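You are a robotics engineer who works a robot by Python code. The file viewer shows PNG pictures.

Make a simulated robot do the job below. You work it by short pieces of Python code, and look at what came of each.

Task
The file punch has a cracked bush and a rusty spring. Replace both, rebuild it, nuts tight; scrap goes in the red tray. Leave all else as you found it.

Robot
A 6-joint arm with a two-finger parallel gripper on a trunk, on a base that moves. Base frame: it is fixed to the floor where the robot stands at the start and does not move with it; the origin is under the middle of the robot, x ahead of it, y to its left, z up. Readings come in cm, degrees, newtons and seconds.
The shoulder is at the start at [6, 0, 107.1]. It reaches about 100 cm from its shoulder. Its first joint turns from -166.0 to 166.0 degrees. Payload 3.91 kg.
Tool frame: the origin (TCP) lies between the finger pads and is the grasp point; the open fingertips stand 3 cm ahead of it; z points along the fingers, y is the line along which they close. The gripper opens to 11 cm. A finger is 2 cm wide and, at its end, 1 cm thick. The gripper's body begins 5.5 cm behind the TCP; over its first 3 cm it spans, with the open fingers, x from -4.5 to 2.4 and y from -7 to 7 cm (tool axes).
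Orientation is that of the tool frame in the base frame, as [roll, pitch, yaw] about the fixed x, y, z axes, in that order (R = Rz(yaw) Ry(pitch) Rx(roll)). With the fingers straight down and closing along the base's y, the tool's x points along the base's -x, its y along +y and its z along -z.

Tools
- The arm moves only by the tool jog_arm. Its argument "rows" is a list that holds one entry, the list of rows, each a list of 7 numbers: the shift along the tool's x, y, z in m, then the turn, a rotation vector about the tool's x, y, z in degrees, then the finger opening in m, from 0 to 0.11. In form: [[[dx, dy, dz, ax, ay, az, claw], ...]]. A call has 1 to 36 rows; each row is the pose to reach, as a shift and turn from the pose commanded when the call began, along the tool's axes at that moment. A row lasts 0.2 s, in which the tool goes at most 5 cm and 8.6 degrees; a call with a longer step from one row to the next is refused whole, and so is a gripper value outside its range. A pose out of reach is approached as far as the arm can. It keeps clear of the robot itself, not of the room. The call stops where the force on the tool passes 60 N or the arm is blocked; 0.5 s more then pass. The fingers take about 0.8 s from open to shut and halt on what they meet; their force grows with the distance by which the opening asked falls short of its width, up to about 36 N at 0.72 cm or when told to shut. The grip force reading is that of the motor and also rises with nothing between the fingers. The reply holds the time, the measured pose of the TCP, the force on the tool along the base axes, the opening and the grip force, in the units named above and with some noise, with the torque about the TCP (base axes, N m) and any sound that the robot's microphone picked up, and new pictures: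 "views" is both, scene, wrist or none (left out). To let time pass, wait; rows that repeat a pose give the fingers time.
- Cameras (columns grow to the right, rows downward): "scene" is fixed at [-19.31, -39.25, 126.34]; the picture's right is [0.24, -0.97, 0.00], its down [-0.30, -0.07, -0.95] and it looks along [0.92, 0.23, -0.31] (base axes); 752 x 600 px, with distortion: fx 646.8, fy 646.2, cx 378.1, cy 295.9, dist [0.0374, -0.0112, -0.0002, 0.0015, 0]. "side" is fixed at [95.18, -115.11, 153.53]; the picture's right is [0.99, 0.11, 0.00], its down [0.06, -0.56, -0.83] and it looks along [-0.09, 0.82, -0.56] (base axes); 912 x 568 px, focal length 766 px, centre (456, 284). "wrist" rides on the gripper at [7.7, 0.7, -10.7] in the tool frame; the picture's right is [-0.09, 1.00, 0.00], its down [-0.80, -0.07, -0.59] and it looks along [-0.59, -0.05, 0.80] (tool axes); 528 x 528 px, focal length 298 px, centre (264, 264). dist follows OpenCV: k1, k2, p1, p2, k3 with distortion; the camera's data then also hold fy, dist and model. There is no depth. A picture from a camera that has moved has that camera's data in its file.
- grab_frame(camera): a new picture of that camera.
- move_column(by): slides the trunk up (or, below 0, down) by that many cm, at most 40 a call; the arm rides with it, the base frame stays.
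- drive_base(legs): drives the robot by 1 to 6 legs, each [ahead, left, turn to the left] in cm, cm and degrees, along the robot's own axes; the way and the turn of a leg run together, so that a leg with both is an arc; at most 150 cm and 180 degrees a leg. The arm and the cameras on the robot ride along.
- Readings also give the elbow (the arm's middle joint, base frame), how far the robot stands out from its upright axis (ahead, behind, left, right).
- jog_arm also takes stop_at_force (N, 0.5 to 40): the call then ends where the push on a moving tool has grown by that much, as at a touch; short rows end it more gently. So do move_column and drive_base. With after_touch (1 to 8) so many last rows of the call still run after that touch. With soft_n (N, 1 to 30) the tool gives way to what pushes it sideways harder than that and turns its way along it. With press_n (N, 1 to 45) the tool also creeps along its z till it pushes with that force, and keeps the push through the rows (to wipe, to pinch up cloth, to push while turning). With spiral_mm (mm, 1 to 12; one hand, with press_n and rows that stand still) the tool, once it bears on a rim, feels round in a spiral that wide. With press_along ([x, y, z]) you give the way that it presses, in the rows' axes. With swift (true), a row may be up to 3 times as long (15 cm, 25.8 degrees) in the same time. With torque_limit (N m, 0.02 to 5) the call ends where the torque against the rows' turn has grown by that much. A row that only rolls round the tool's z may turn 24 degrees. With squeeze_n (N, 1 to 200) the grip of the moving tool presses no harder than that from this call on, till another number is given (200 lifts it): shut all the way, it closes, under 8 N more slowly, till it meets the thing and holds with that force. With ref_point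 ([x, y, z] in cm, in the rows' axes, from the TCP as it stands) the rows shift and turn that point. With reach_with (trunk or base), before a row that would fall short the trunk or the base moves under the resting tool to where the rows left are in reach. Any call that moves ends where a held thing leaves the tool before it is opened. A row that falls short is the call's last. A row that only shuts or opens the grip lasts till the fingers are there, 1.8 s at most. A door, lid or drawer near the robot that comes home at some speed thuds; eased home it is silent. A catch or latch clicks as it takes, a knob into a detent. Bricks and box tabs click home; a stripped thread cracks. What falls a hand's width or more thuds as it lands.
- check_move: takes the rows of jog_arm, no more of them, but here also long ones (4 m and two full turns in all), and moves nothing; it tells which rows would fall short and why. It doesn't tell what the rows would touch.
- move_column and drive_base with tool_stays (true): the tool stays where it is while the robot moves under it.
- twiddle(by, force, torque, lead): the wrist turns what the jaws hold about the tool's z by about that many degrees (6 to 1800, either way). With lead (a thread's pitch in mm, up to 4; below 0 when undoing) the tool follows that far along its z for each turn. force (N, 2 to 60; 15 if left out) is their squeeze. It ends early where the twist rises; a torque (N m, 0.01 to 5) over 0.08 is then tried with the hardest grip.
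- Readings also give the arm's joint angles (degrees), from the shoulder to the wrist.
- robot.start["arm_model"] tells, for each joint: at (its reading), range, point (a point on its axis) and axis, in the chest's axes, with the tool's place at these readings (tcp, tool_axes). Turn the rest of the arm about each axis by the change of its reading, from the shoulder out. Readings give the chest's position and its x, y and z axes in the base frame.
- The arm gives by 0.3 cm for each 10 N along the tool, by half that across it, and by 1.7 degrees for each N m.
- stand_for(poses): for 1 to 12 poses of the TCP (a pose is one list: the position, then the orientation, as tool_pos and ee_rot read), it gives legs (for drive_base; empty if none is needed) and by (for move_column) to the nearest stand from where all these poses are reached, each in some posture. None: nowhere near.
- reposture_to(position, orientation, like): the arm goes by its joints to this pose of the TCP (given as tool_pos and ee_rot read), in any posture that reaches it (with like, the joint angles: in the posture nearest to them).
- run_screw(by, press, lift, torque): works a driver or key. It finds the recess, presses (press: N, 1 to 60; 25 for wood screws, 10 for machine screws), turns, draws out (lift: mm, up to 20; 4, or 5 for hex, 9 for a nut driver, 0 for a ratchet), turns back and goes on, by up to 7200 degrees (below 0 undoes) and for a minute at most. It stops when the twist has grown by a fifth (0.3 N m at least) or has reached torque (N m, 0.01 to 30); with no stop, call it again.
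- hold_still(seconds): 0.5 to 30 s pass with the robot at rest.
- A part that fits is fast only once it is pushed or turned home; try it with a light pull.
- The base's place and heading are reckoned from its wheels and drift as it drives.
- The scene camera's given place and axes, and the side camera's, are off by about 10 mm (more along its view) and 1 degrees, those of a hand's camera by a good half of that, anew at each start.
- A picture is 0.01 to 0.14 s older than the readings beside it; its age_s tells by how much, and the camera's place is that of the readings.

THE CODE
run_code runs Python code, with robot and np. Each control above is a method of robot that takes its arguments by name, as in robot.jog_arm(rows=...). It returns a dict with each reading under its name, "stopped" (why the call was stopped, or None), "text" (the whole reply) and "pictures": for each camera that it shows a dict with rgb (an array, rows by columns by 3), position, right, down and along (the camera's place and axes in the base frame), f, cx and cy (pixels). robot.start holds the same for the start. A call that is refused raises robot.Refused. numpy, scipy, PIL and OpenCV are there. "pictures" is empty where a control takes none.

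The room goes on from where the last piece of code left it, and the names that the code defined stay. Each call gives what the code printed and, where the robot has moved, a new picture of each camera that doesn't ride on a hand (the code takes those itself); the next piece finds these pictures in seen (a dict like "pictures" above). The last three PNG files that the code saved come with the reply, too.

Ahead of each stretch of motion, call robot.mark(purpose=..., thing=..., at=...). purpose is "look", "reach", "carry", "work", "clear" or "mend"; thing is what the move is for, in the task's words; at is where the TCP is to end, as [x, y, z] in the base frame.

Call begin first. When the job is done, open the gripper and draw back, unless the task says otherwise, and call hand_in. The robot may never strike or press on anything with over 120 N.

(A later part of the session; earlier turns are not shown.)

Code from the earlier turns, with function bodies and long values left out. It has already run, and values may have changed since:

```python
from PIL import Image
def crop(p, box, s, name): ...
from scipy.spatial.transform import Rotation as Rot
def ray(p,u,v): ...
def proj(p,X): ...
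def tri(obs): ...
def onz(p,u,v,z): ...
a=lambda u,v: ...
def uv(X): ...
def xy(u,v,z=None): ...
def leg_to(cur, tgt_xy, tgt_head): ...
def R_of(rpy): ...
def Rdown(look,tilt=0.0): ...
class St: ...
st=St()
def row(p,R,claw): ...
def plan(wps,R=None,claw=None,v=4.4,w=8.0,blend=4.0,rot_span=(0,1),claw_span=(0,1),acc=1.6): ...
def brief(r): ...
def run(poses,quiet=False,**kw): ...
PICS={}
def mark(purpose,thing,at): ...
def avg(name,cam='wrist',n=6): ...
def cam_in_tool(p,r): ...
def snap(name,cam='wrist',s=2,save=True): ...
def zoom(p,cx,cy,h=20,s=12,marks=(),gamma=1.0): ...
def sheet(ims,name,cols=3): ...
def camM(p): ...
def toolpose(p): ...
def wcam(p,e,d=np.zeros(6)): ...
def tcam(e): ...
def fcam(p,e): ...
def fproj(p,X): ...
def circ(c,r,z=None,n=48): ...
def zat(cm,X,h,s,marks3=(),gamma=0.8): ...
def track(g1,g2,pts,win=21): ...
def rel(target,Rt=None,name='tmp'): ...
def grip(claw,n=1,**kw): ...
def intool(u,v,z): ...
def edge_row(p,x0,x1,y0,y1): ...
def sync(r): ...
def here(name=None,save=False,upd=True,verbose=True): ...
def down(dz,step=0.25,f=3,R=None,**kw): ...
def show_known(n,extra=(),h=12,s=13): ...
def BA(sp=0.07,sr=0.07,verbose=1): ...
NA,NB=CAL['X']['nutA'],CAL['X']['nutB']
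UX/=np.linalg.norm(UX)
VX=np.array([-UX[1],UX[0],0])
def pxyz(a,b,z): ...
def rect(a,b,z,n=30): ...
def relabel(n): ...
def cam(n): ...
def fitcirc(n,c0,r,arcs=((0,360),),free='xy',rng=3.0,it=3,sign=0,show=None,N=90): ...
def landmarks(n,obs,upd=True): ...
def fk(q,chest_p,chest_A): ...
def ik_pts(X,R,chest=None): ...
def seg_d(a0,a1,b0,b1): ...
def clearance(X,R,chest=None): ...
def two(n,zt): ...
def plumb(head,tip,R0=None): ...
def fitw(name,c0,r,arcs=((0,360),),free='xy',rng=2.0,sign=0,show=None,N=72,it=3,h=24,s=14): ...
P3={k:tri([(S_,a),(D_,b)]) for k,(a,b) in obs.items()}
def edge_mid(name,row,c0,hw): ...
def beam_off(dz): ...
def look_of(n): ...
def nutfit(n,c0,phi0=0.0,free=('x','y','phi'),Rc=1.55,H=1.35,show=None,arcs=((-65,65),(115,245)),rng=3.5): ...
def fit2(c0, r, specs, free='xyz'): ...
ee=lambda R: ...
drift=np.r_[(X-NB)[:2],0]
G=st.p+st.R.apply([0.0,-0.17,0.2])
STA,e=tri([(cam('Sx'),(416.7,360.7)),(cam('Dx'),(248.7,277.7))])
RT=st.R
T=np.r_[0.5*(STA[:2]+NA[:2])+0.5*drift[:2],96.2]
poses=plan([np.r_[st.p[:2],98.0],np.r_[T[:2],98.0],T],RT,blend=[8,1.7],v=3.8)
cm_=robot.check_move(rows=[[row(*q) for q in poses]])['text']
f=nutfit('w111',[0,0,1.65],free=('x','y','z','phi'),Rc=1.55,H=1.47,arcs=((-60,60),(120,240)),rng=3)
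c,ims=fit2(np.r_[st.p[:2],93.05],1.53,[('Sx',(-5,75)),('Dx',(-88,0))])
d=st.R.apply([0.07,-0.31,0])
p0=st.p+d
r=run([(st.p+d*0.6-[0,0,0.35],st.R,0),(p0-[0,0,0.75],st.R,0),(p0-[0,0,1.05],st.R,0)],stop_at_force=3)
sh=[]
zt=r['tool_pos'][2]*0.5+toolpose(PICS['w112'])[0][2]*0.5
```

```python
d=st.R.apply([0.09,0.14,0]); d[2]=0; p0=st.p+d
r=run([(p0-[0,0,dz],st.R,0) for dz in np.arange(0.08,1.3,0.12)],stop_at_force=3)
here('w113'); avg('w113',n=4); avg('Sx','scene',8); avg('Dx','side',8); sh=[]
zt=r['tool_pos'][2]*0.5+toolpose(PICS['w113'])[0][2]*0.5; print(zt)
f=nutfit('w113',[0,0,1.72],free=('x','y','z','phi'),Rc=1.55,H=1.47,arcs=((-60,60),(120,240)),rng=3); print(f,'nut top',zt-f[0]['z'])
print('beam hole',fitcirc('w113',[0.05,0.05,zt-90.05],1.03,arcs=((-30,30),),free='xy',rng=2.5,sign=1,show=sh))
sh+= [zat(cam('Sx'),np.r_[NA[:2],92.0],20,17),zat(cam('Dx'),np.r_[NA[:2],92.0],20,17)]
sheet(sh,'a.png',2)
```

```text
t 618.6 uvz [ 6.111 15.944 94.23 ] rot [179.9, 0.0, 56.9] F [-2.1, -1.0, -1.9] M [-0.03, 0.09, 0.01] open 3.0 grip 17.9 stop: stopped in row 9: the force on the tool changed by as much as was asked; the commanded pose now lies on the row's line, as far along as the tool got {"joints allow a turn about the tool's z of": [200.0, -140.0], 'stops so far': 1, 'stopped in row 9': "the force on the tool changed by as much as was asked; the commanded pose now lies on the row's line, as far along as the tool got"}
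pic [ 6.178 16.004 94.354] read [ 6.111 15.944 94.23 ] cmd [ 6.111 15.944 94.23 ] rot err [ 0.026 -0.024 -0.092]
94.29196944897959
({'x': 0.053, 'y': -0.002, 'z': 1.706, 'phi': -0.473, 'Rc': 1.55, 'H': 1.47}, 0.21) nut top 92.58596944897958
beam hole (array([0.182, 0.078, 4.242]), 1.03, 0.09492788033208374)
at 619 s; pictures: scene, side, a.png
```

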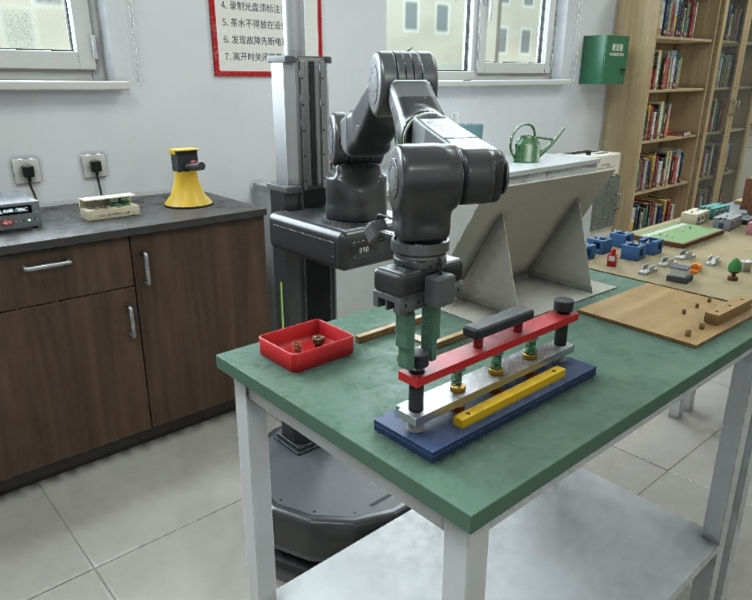

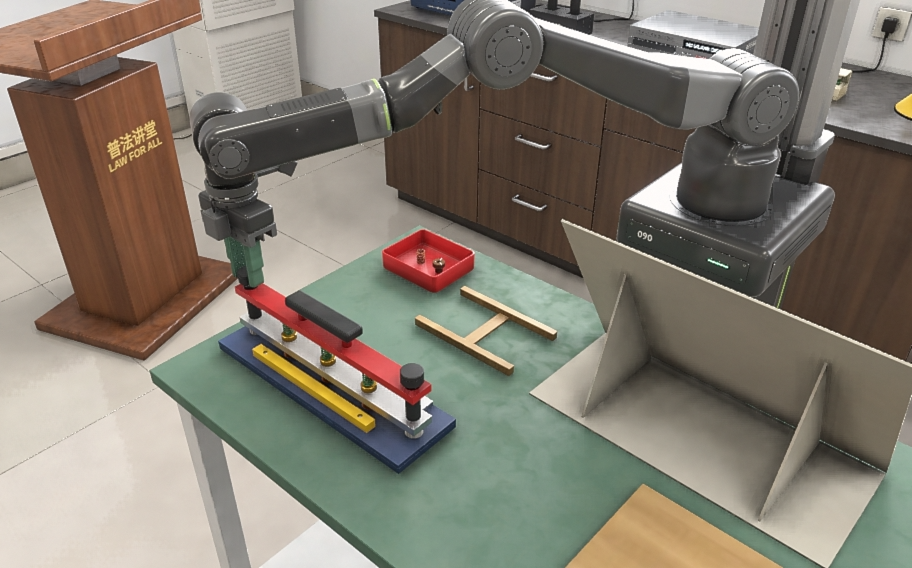

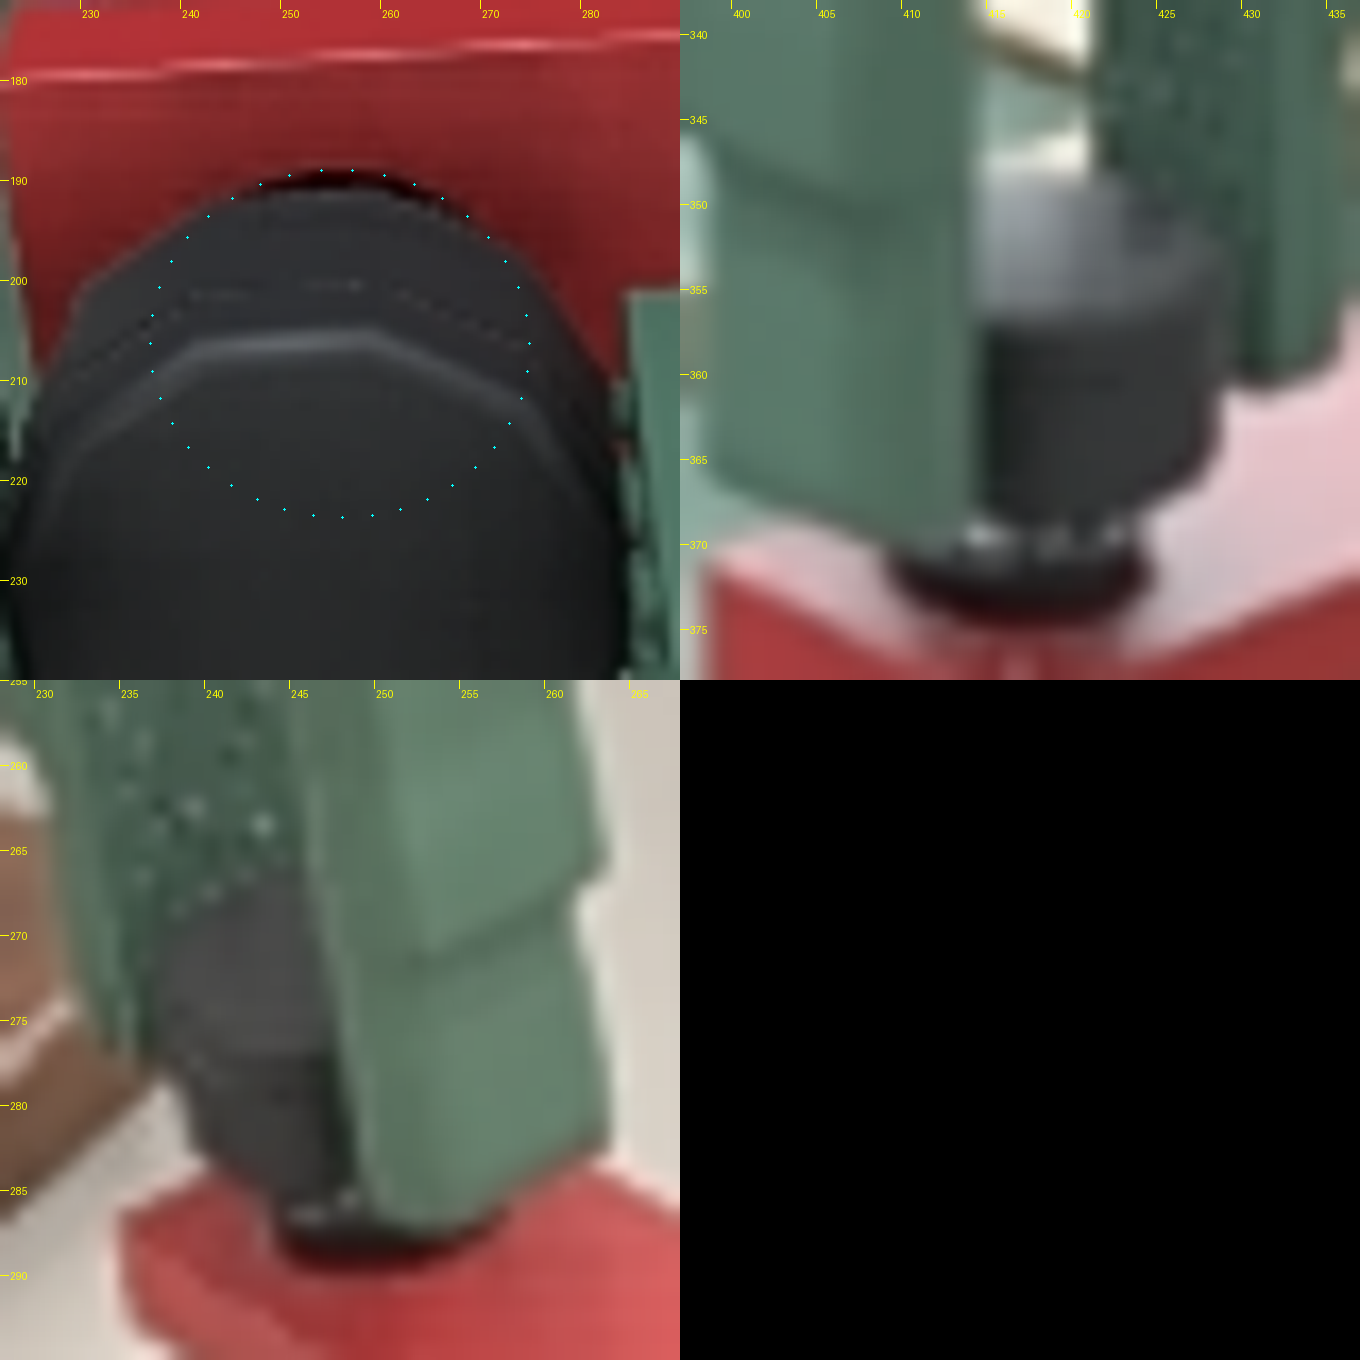

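```python
off=np.array([0.12,0,0]); c=st.p+st.R.apply(off)-0.02*UX-0.03*VX; R0=st.R
mark('work','nut',np.r_[c[:2],93.8])
poses=[]
for a in [0,0]+list(np.linspace(0,176,23)[1:]):
    Ra=Rot.from_euler('z',-a,degrees=True)*R0; poses.append((c-Ra.apply(off),Ra,0))
r=run(poses,press_n=3,torque_limit=0.12)
print(r['joint angles'])
here('w114'); avg('w114',n=4); avg('Sx','scene',8); avg('Dx','side',8); sh=[]
zt=r['tool_pos'][2]*0.5+toolpose(PICS['w114'])[0][2]*0.5; print(zt)
f=nutfit('w114',[0,0,1.72],free=('x','y','z','phi'),Rc=1.55,H=1.47,arcs=((-60,60),(120,240)),rng=3,show=sh); print(f,'nut top',zt-f[0]['z'])
sh+= [zat(cam('Sx'),np.r_[NA[:2],92.0],20,15),zat(cam('Dx'),np.r_[NA[:2],92.0],20,15)]
sheet(sh,'a.png',3)
```

```text
t 623.8 uvz [ 6.04  16.065 94.26 ] rot [179.8, -0.3, -118.6] F [-4.6, -6.3, 3.2] M [-0.25, -0.09, 0.01] open 3.0 grip 18.1 stop: None {"joints allow a turn about the tool's z of": [20.0, -310.0], 'stops so far': 1}
[29.1, 79.4, 0.0, 18.6, 0.0, 81.5, 145.5]
pic [ 6.22  16.008 94.317] read [ 6.04  16.065 94.26 ] cmd [ 6.04  16.065 94.26 ] rot err [-0.01  -0.015 -0.115]
94.28857519182833
({'x': -0.003, 'y': -0.003, 'z': 1.769, 'phi': 0.863, 'Rc': 1.55, 'H': 1.47}, 0.21) nut top 92.51957519182832
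at 624 s; pictures: scene, side, a.png
```

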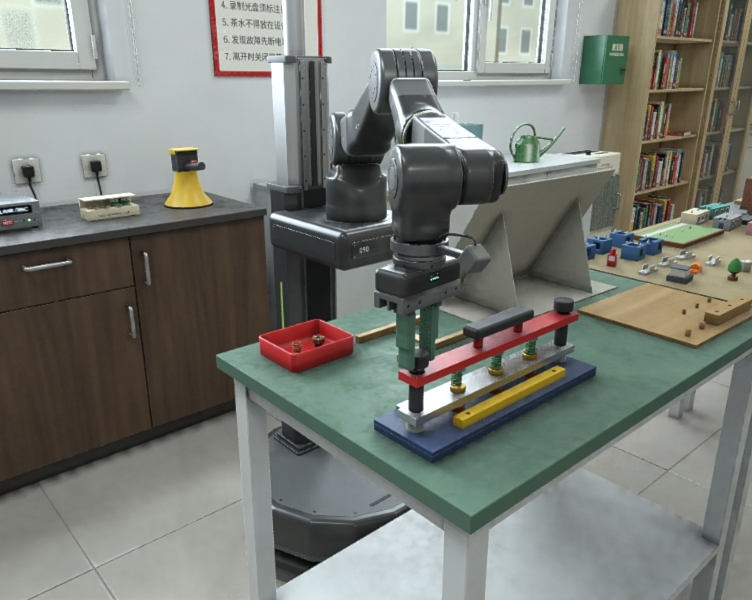

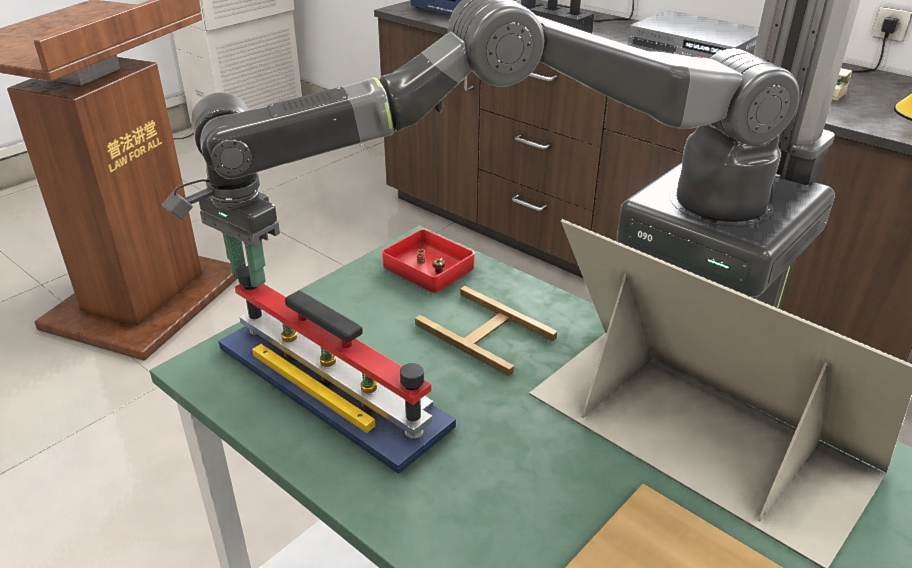

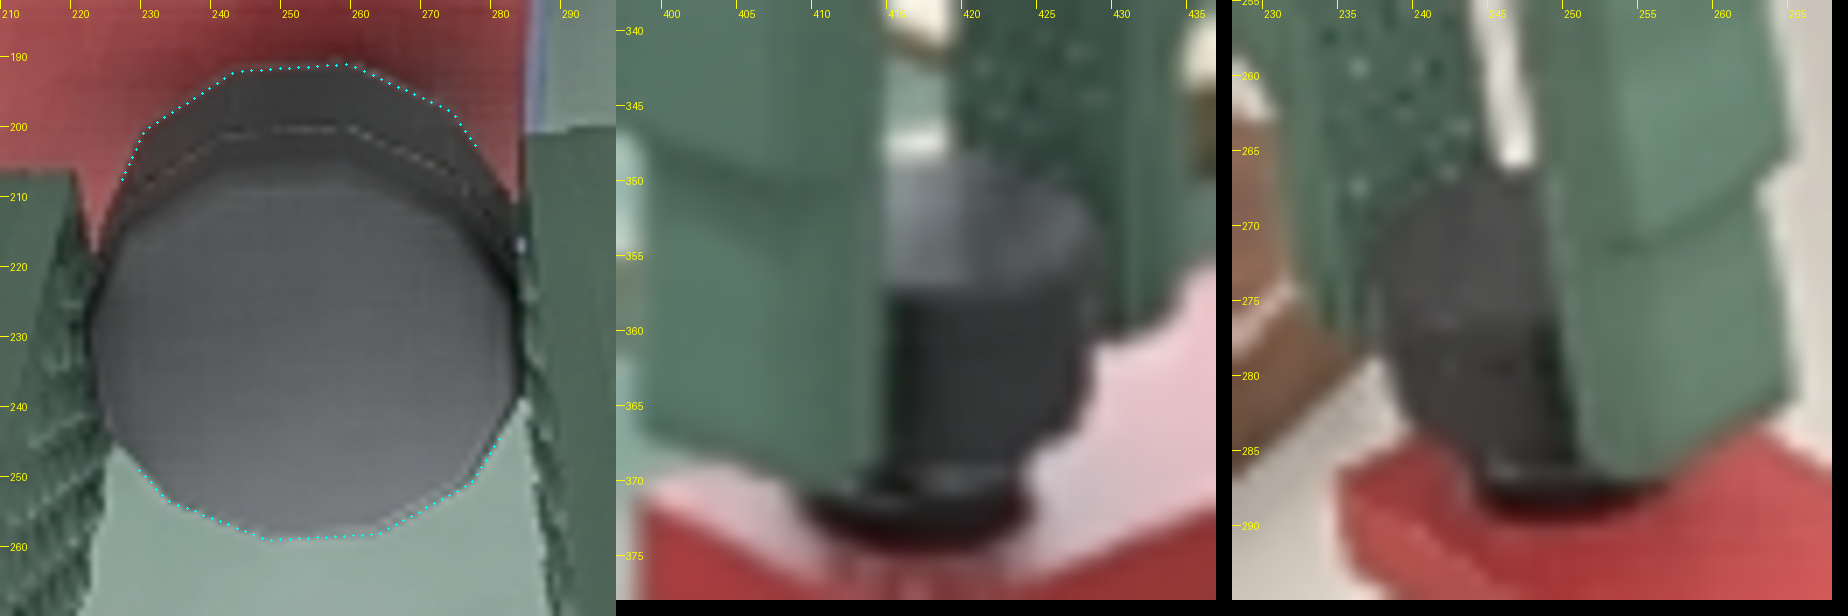

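```python
p0=st.p-0.19*VX
r=run([(st.p-0.12*VX,st.R,0),(p0,st.R,3.8)])
here('w115'); avg('w115',n=4); sh=[]
zt=r['tool_pos'][2]*0.5+toolpose(PICS['w115'])[0][2]*0.5; print(zt)
f=nutfit('w115',[0,0,1.72],free=('x','y','z','phi'),Rc=1.55,H=1.47,arcs=((-60,60),(100,260)),rng=4,show=sh); print(f,'nut top',zt-f[0]['z'])
sheet(sh,'a.png',1)
```

```text
t 625.1 uvz [ 6.111 16.138 94.02 ] rot [179.7, 0.1, -119.2] F [0.0, -0.7, 0.5] M [0.0, 0.01, -0.01] open 3.78 grip 0.0 stop: None {"joints allow a turn about the tool's z of": [20.0, -310.0], 'stops so far': 1}
pic [ 6.193 16.188 94.095] read [ 6.111 16.138 94.02 ] cmd [ 6.089 15.861 94.274] rot err [ 0.487 -0.045 -0.439]
94.05758995230163
({'x': 0.091, 'y': -0.067, 'z': 1.521, 'phi': -0.404, 'Rc': 1.55, 'H': 1.47}, 0.24) nut top 92.53658995230163
at 625 s; pictures: scene, side, a.png
```

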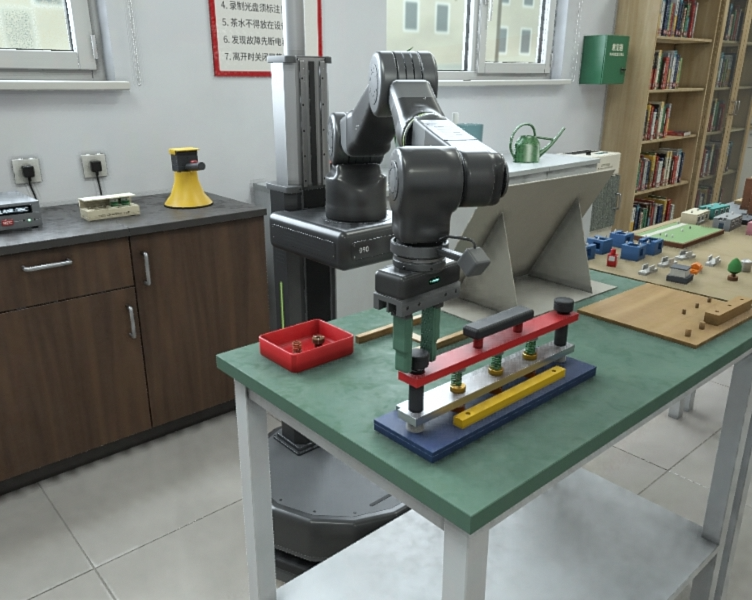

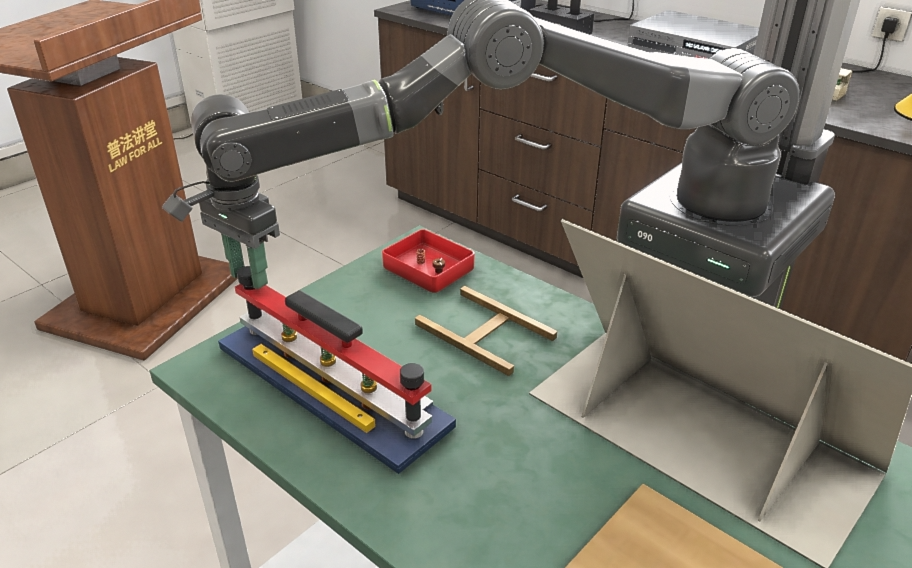

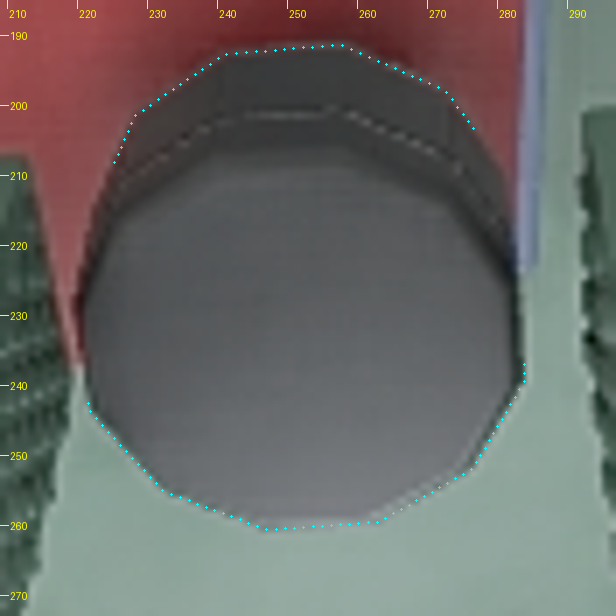

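```python
d=st.R.apply([0.14,-0.06,0]); d[2]=0
r=run([(st.p+d,st.R,3.8)],quiet=True)
here('w116'); f=nutfit('w116',[0,0,1.52],free=('x','y','z','phi'),Rc=1.55,H=1.47,arcs=((-60,60),(100,260)),rng=4); print(f)
if abs(f[0]['x']+0.06)<0.11 and abs(f[0]['y'])<0.11:
    r=robot.twiddle(by=1500,force=15,torque=0.25,lead=1.35); sync(r); st.claw=r['opening']; brief(r); print(r['joint angles'])
    here('w117'); avg('w117',n=4); avg('Sx','scene',8); avg('Dx','side',8); sh=[]
    f=nutfit('w117',[0,0,1.6],free=('x','y','z','phi'),Rc=1.55,H=1.47,arcs=((-60,60),(100,260)),rng=4,show=sh); print(f,'nut top z',st.p[2]-f[0]['z'])
    sh+= [zat(cam('Sx'),np.r_[NA[:2],92.0],20,15),zat(cam('Dx'),np.r_[NA[:2],92.0],20,15)]
    sheet(sh,'a.png',3)
```

```text
pic [ 6.329 15.979 93.984] read [ 5.988 16.017 93.89 ] cmd [ 6.183 15.828 94.202] rot err [ 0.337 -0.126 -0.431]
({'x': -0.023, 'y': -0.044, 'z': 1.503, 'phi': -0.414, 'Rc': 1.55, 'H': 1.47}, 0.2)
t 684.8 uvz [ 6.193 16.037 93.77 ] rot [-179.6, 0.2, -119.9] F [-0.2, 0.3, -0.4] M [0.0, 0.01, 0.0] open 4.72 grip 0.1 stop: None {'mean force': [0.88, 0.03, -0.46], 'stops so far': 1, 'fingers rolled': 900.0, 'strokes': 6}
[29.2, 80.7, 0.0, 16.5, 0.2, 83.0, 146.7]
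pic [ 6.279 16.057 93.795] read [ 6.193 16.037 93.77 ] cmd [ 6.193 16.037 93.77 ] rot err [-0.046 -0.098 -0.142]
({'x': -0.037, 'y': -0.055, 'z': 1.566, 'phi': 1.889, 'Rc': 1.55, 'H': 1.47}, 0.29) nut top z 92.21031932428912
at 685 s; pictures: scene, side, a.png
```

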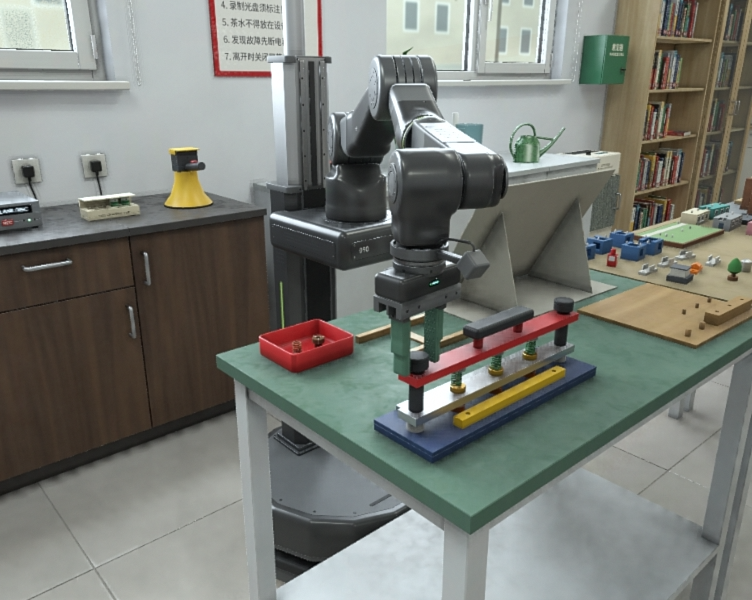

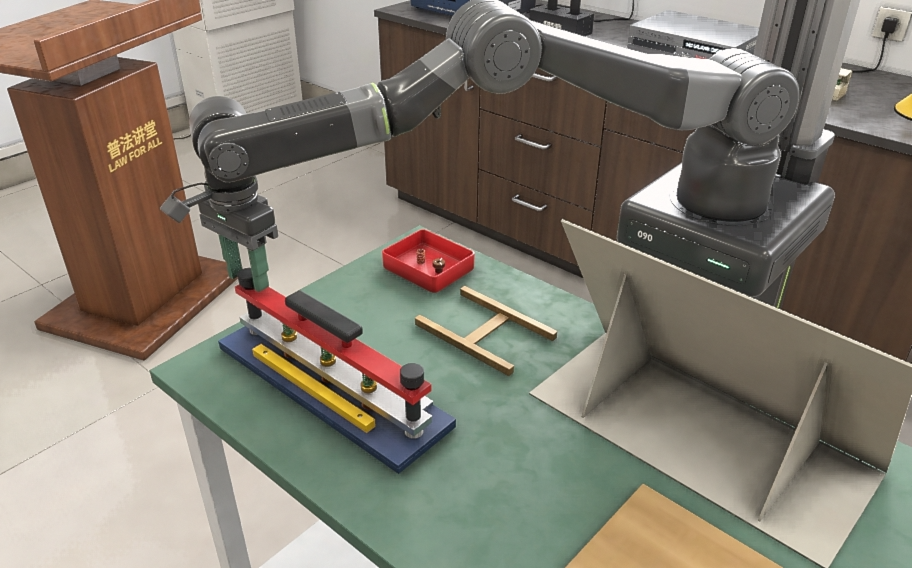

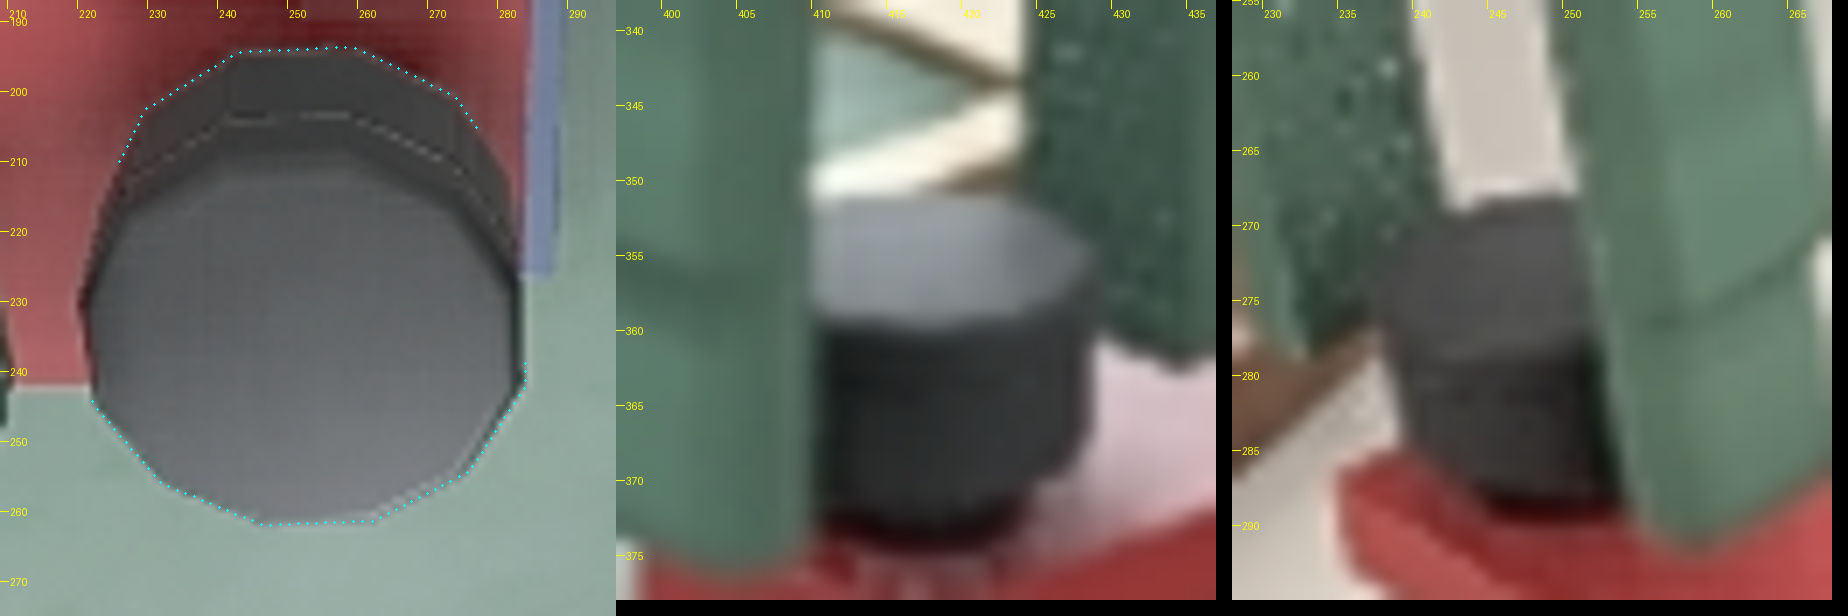

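```python
r=robot.twiddle(by=900,force=15,torque=0.25,lead=1.35); sync(r); st.claw=r['opening']; brief(r); print(r['joint angles'])
here('w118'); avg('w118',n=4); avg('Sx','scene',8); avg('Dx','side',8); sh=[]
f=nutfit('w118',[0,0,1.6],free=('x','y','z','phi'),Rc=1.55,H=1.47,arcs=((-60,60),(100,260)),rng=4,show=sh); print(f,'nut top z',st.p[2]-f[0]['z'])
sh+= [zat(cam('Sx'),np.r_[NA[:2],92.0],20,15),zat(cam('Dx'),np.r_[NA[:2],92.0],20,15),sh[0],zat(cam('S0'),np.r_[NA[:2],92.0],20,15),zat(cam('D0'),np.r_[NA[:2],92.0],20,15)]
sheet(sh,'a.png',3)
```

```text
t 734.9 uvz [ 6.202 16.201 93.59 ] rot [179.8, -1.1, 36.6] F [-0.3, -0.5, -0.2] M [-0.01, 0.02, 0.01] open 4.67 grip 0.1 stop: the twist at the wrist rose to the torque asked for {'mean force': [-0.5, -0.47, 0.02], 'stops so far': 1, 'fingers rolled': 364.0, 'strokes': 6}
[29.1, 81.1, 0.0, 16.0, -0.1, 83.8, -9.7]
pic [ 6.218 16.141 93.564] read [ 6.202 16.201 93.59 ] cmd [ 6.202 16.201 93.59 ] rot err [0.071 0.065 0.008]
({'x': -0.187, 'y': -0.025, 'z': 1.514, 'phi': 1.871, 'Rc': 1.55, 'H': 1.47}, 0.13) nut top z 92.06937665887666
at 735 s; pictures: scene, side, a.png
```

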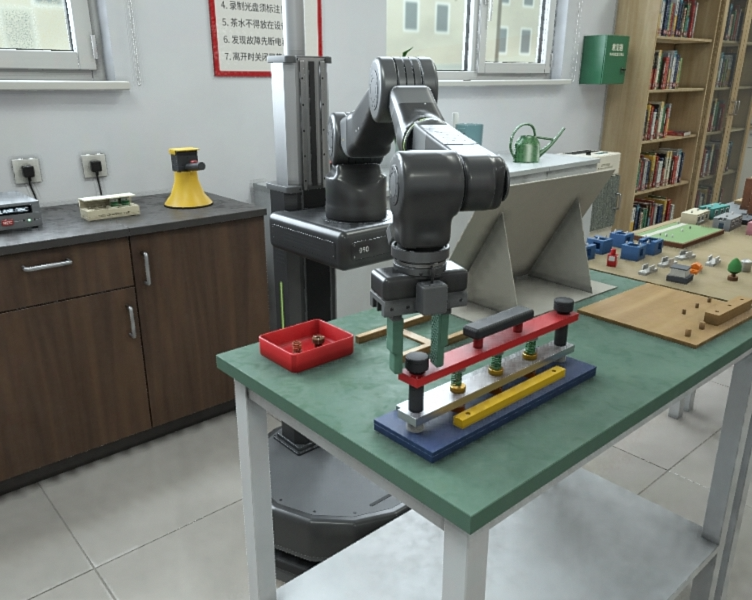

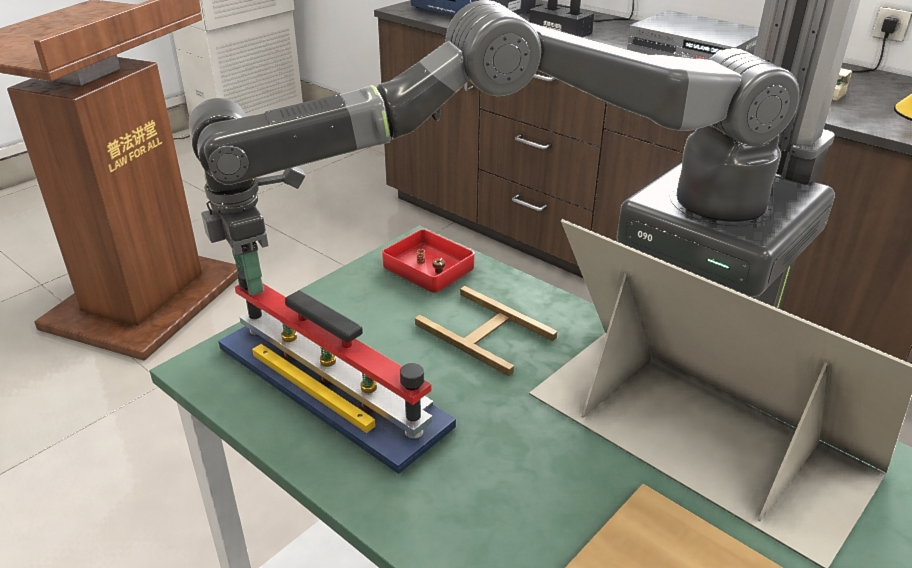

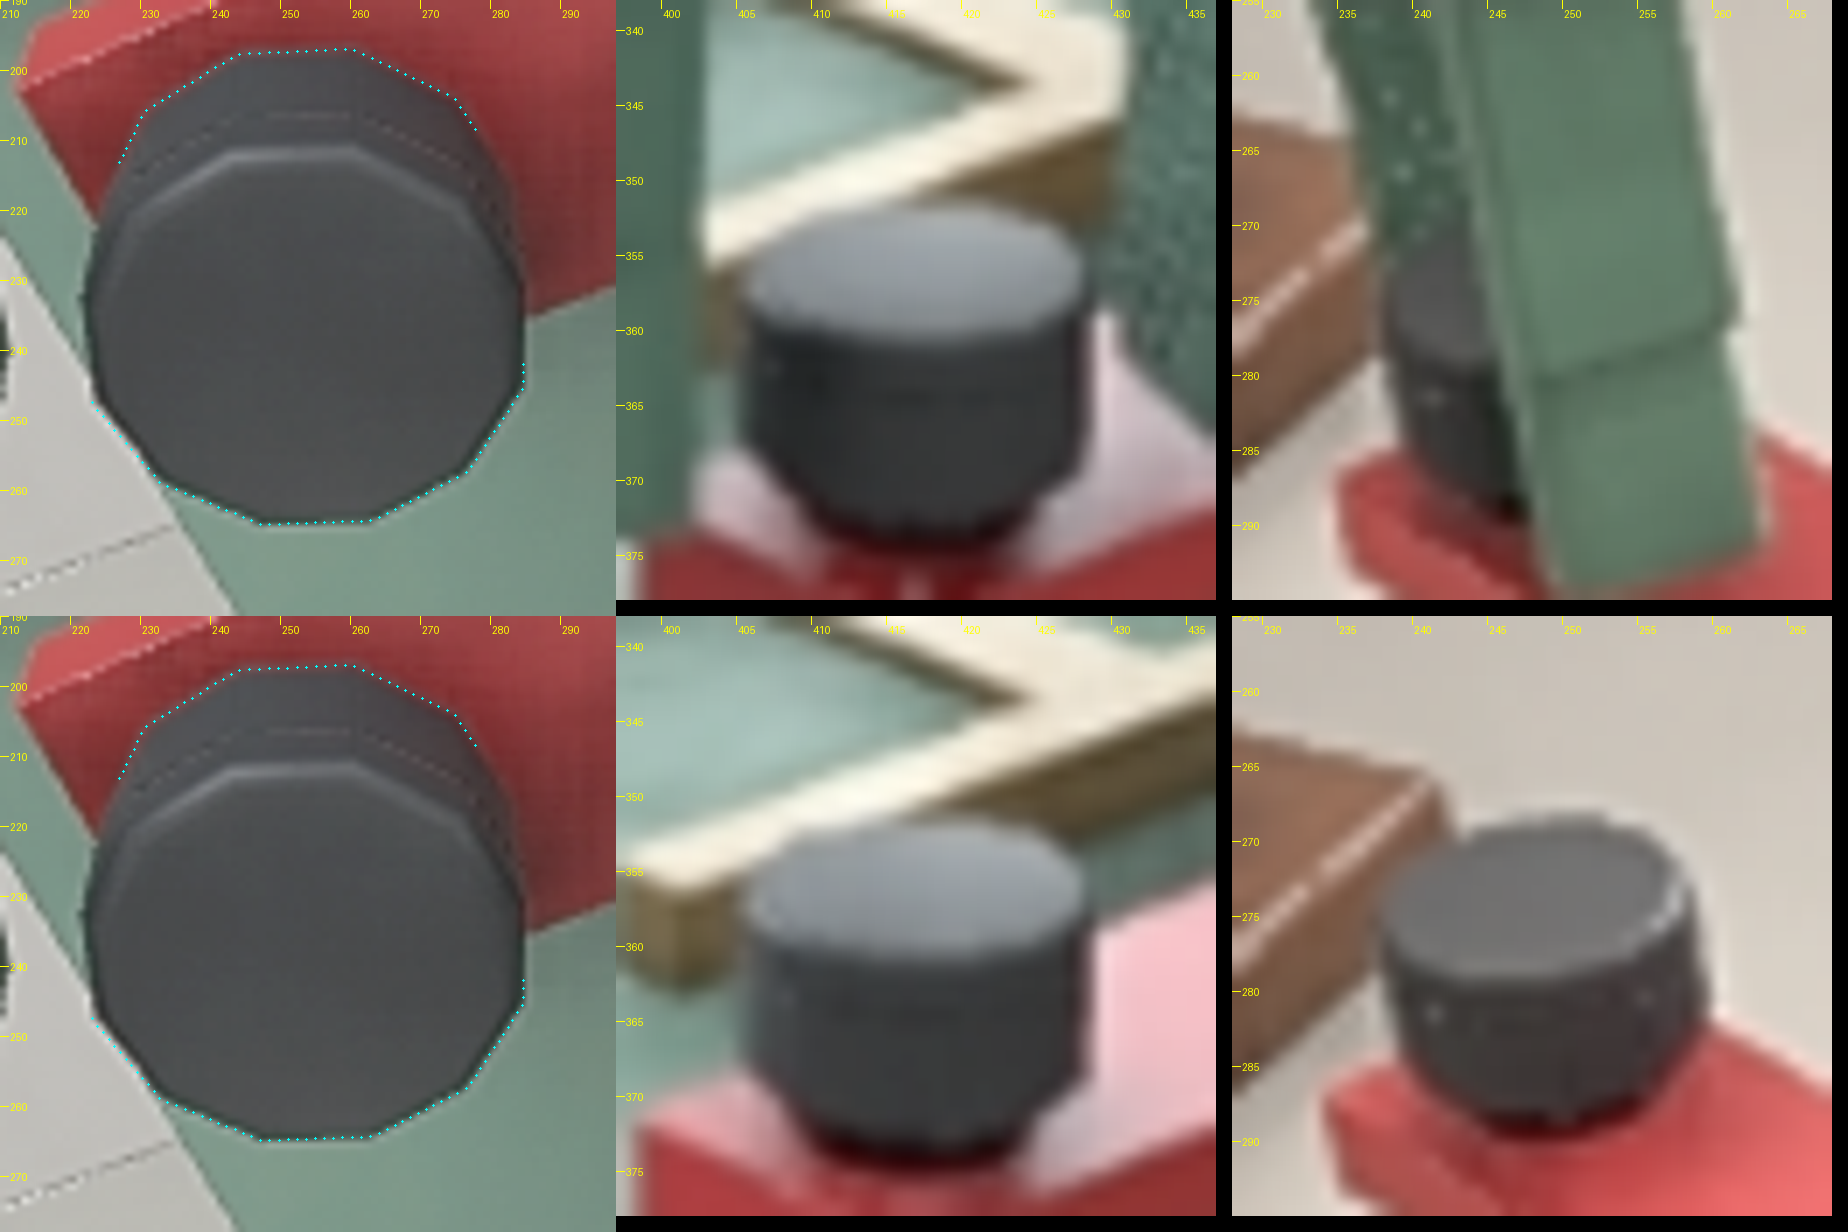

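```python
E=xy(17,38,106)
poses=plan([st.p+[0,0,6.5],E],Rdown(-108.9),claw=8.0,blend=[3],claw_span=(0.3,0.9),rot_span=(0.3,0.9))
cm_=robot.check_move(rows=[[row(*q) for q in poses]])['text']; print(cm_[:200],min(clearance(q[0],q[1])[0] for q in poses))
assert 'every row' in cm_
mark('clear','file punch',E)
r=run(poses)
here('w119'); avg('w119',n=4); avg('Sx','scene',8); avg('Dx','side',8)
def cr(n,box,s): 
    im=Image.fromarray(PICS[n]['rgb']).crop(box); return im.resize((int(im.width*s),int(im.height*s)),Image.LANCZOS)
sheet([cr('S0',(240,260,752,480),3.4),cr('Sx',(240,260,752,480),3.4)],'a.png',1)
sheet([cr('D0',(200,215,600,520),2.4),cr('Dx',(200,215,600,520),2.4)],'b.png',2)
sheet([cr('Sx',(390,290,590,440),5),cr('Sx',(255,310,365,385),8)],'c.png',2)
```

```text
every row is in reach 17.8
t 737.3 uvz [ 17.003  37.94  105.7  ] rot [179.9, 0.1, 36.5] F [-0.5, -0.5, 0.2] M [-0.01, 0.01, 0.01] open 7.97 grip 0.1 stop: None {"joints allow a turn about the tool's z of": [180.0, -160.0], 'stops so far': 1}
pic [ 17.16   37.962 105.892] read [ 17.003  37.94  105.7  ] cmd [ 17.  38. 106.] rot err [0.036 0.035 0.013]
at 737 s; pictures: scene, side, a.png, b.png, c.png
```

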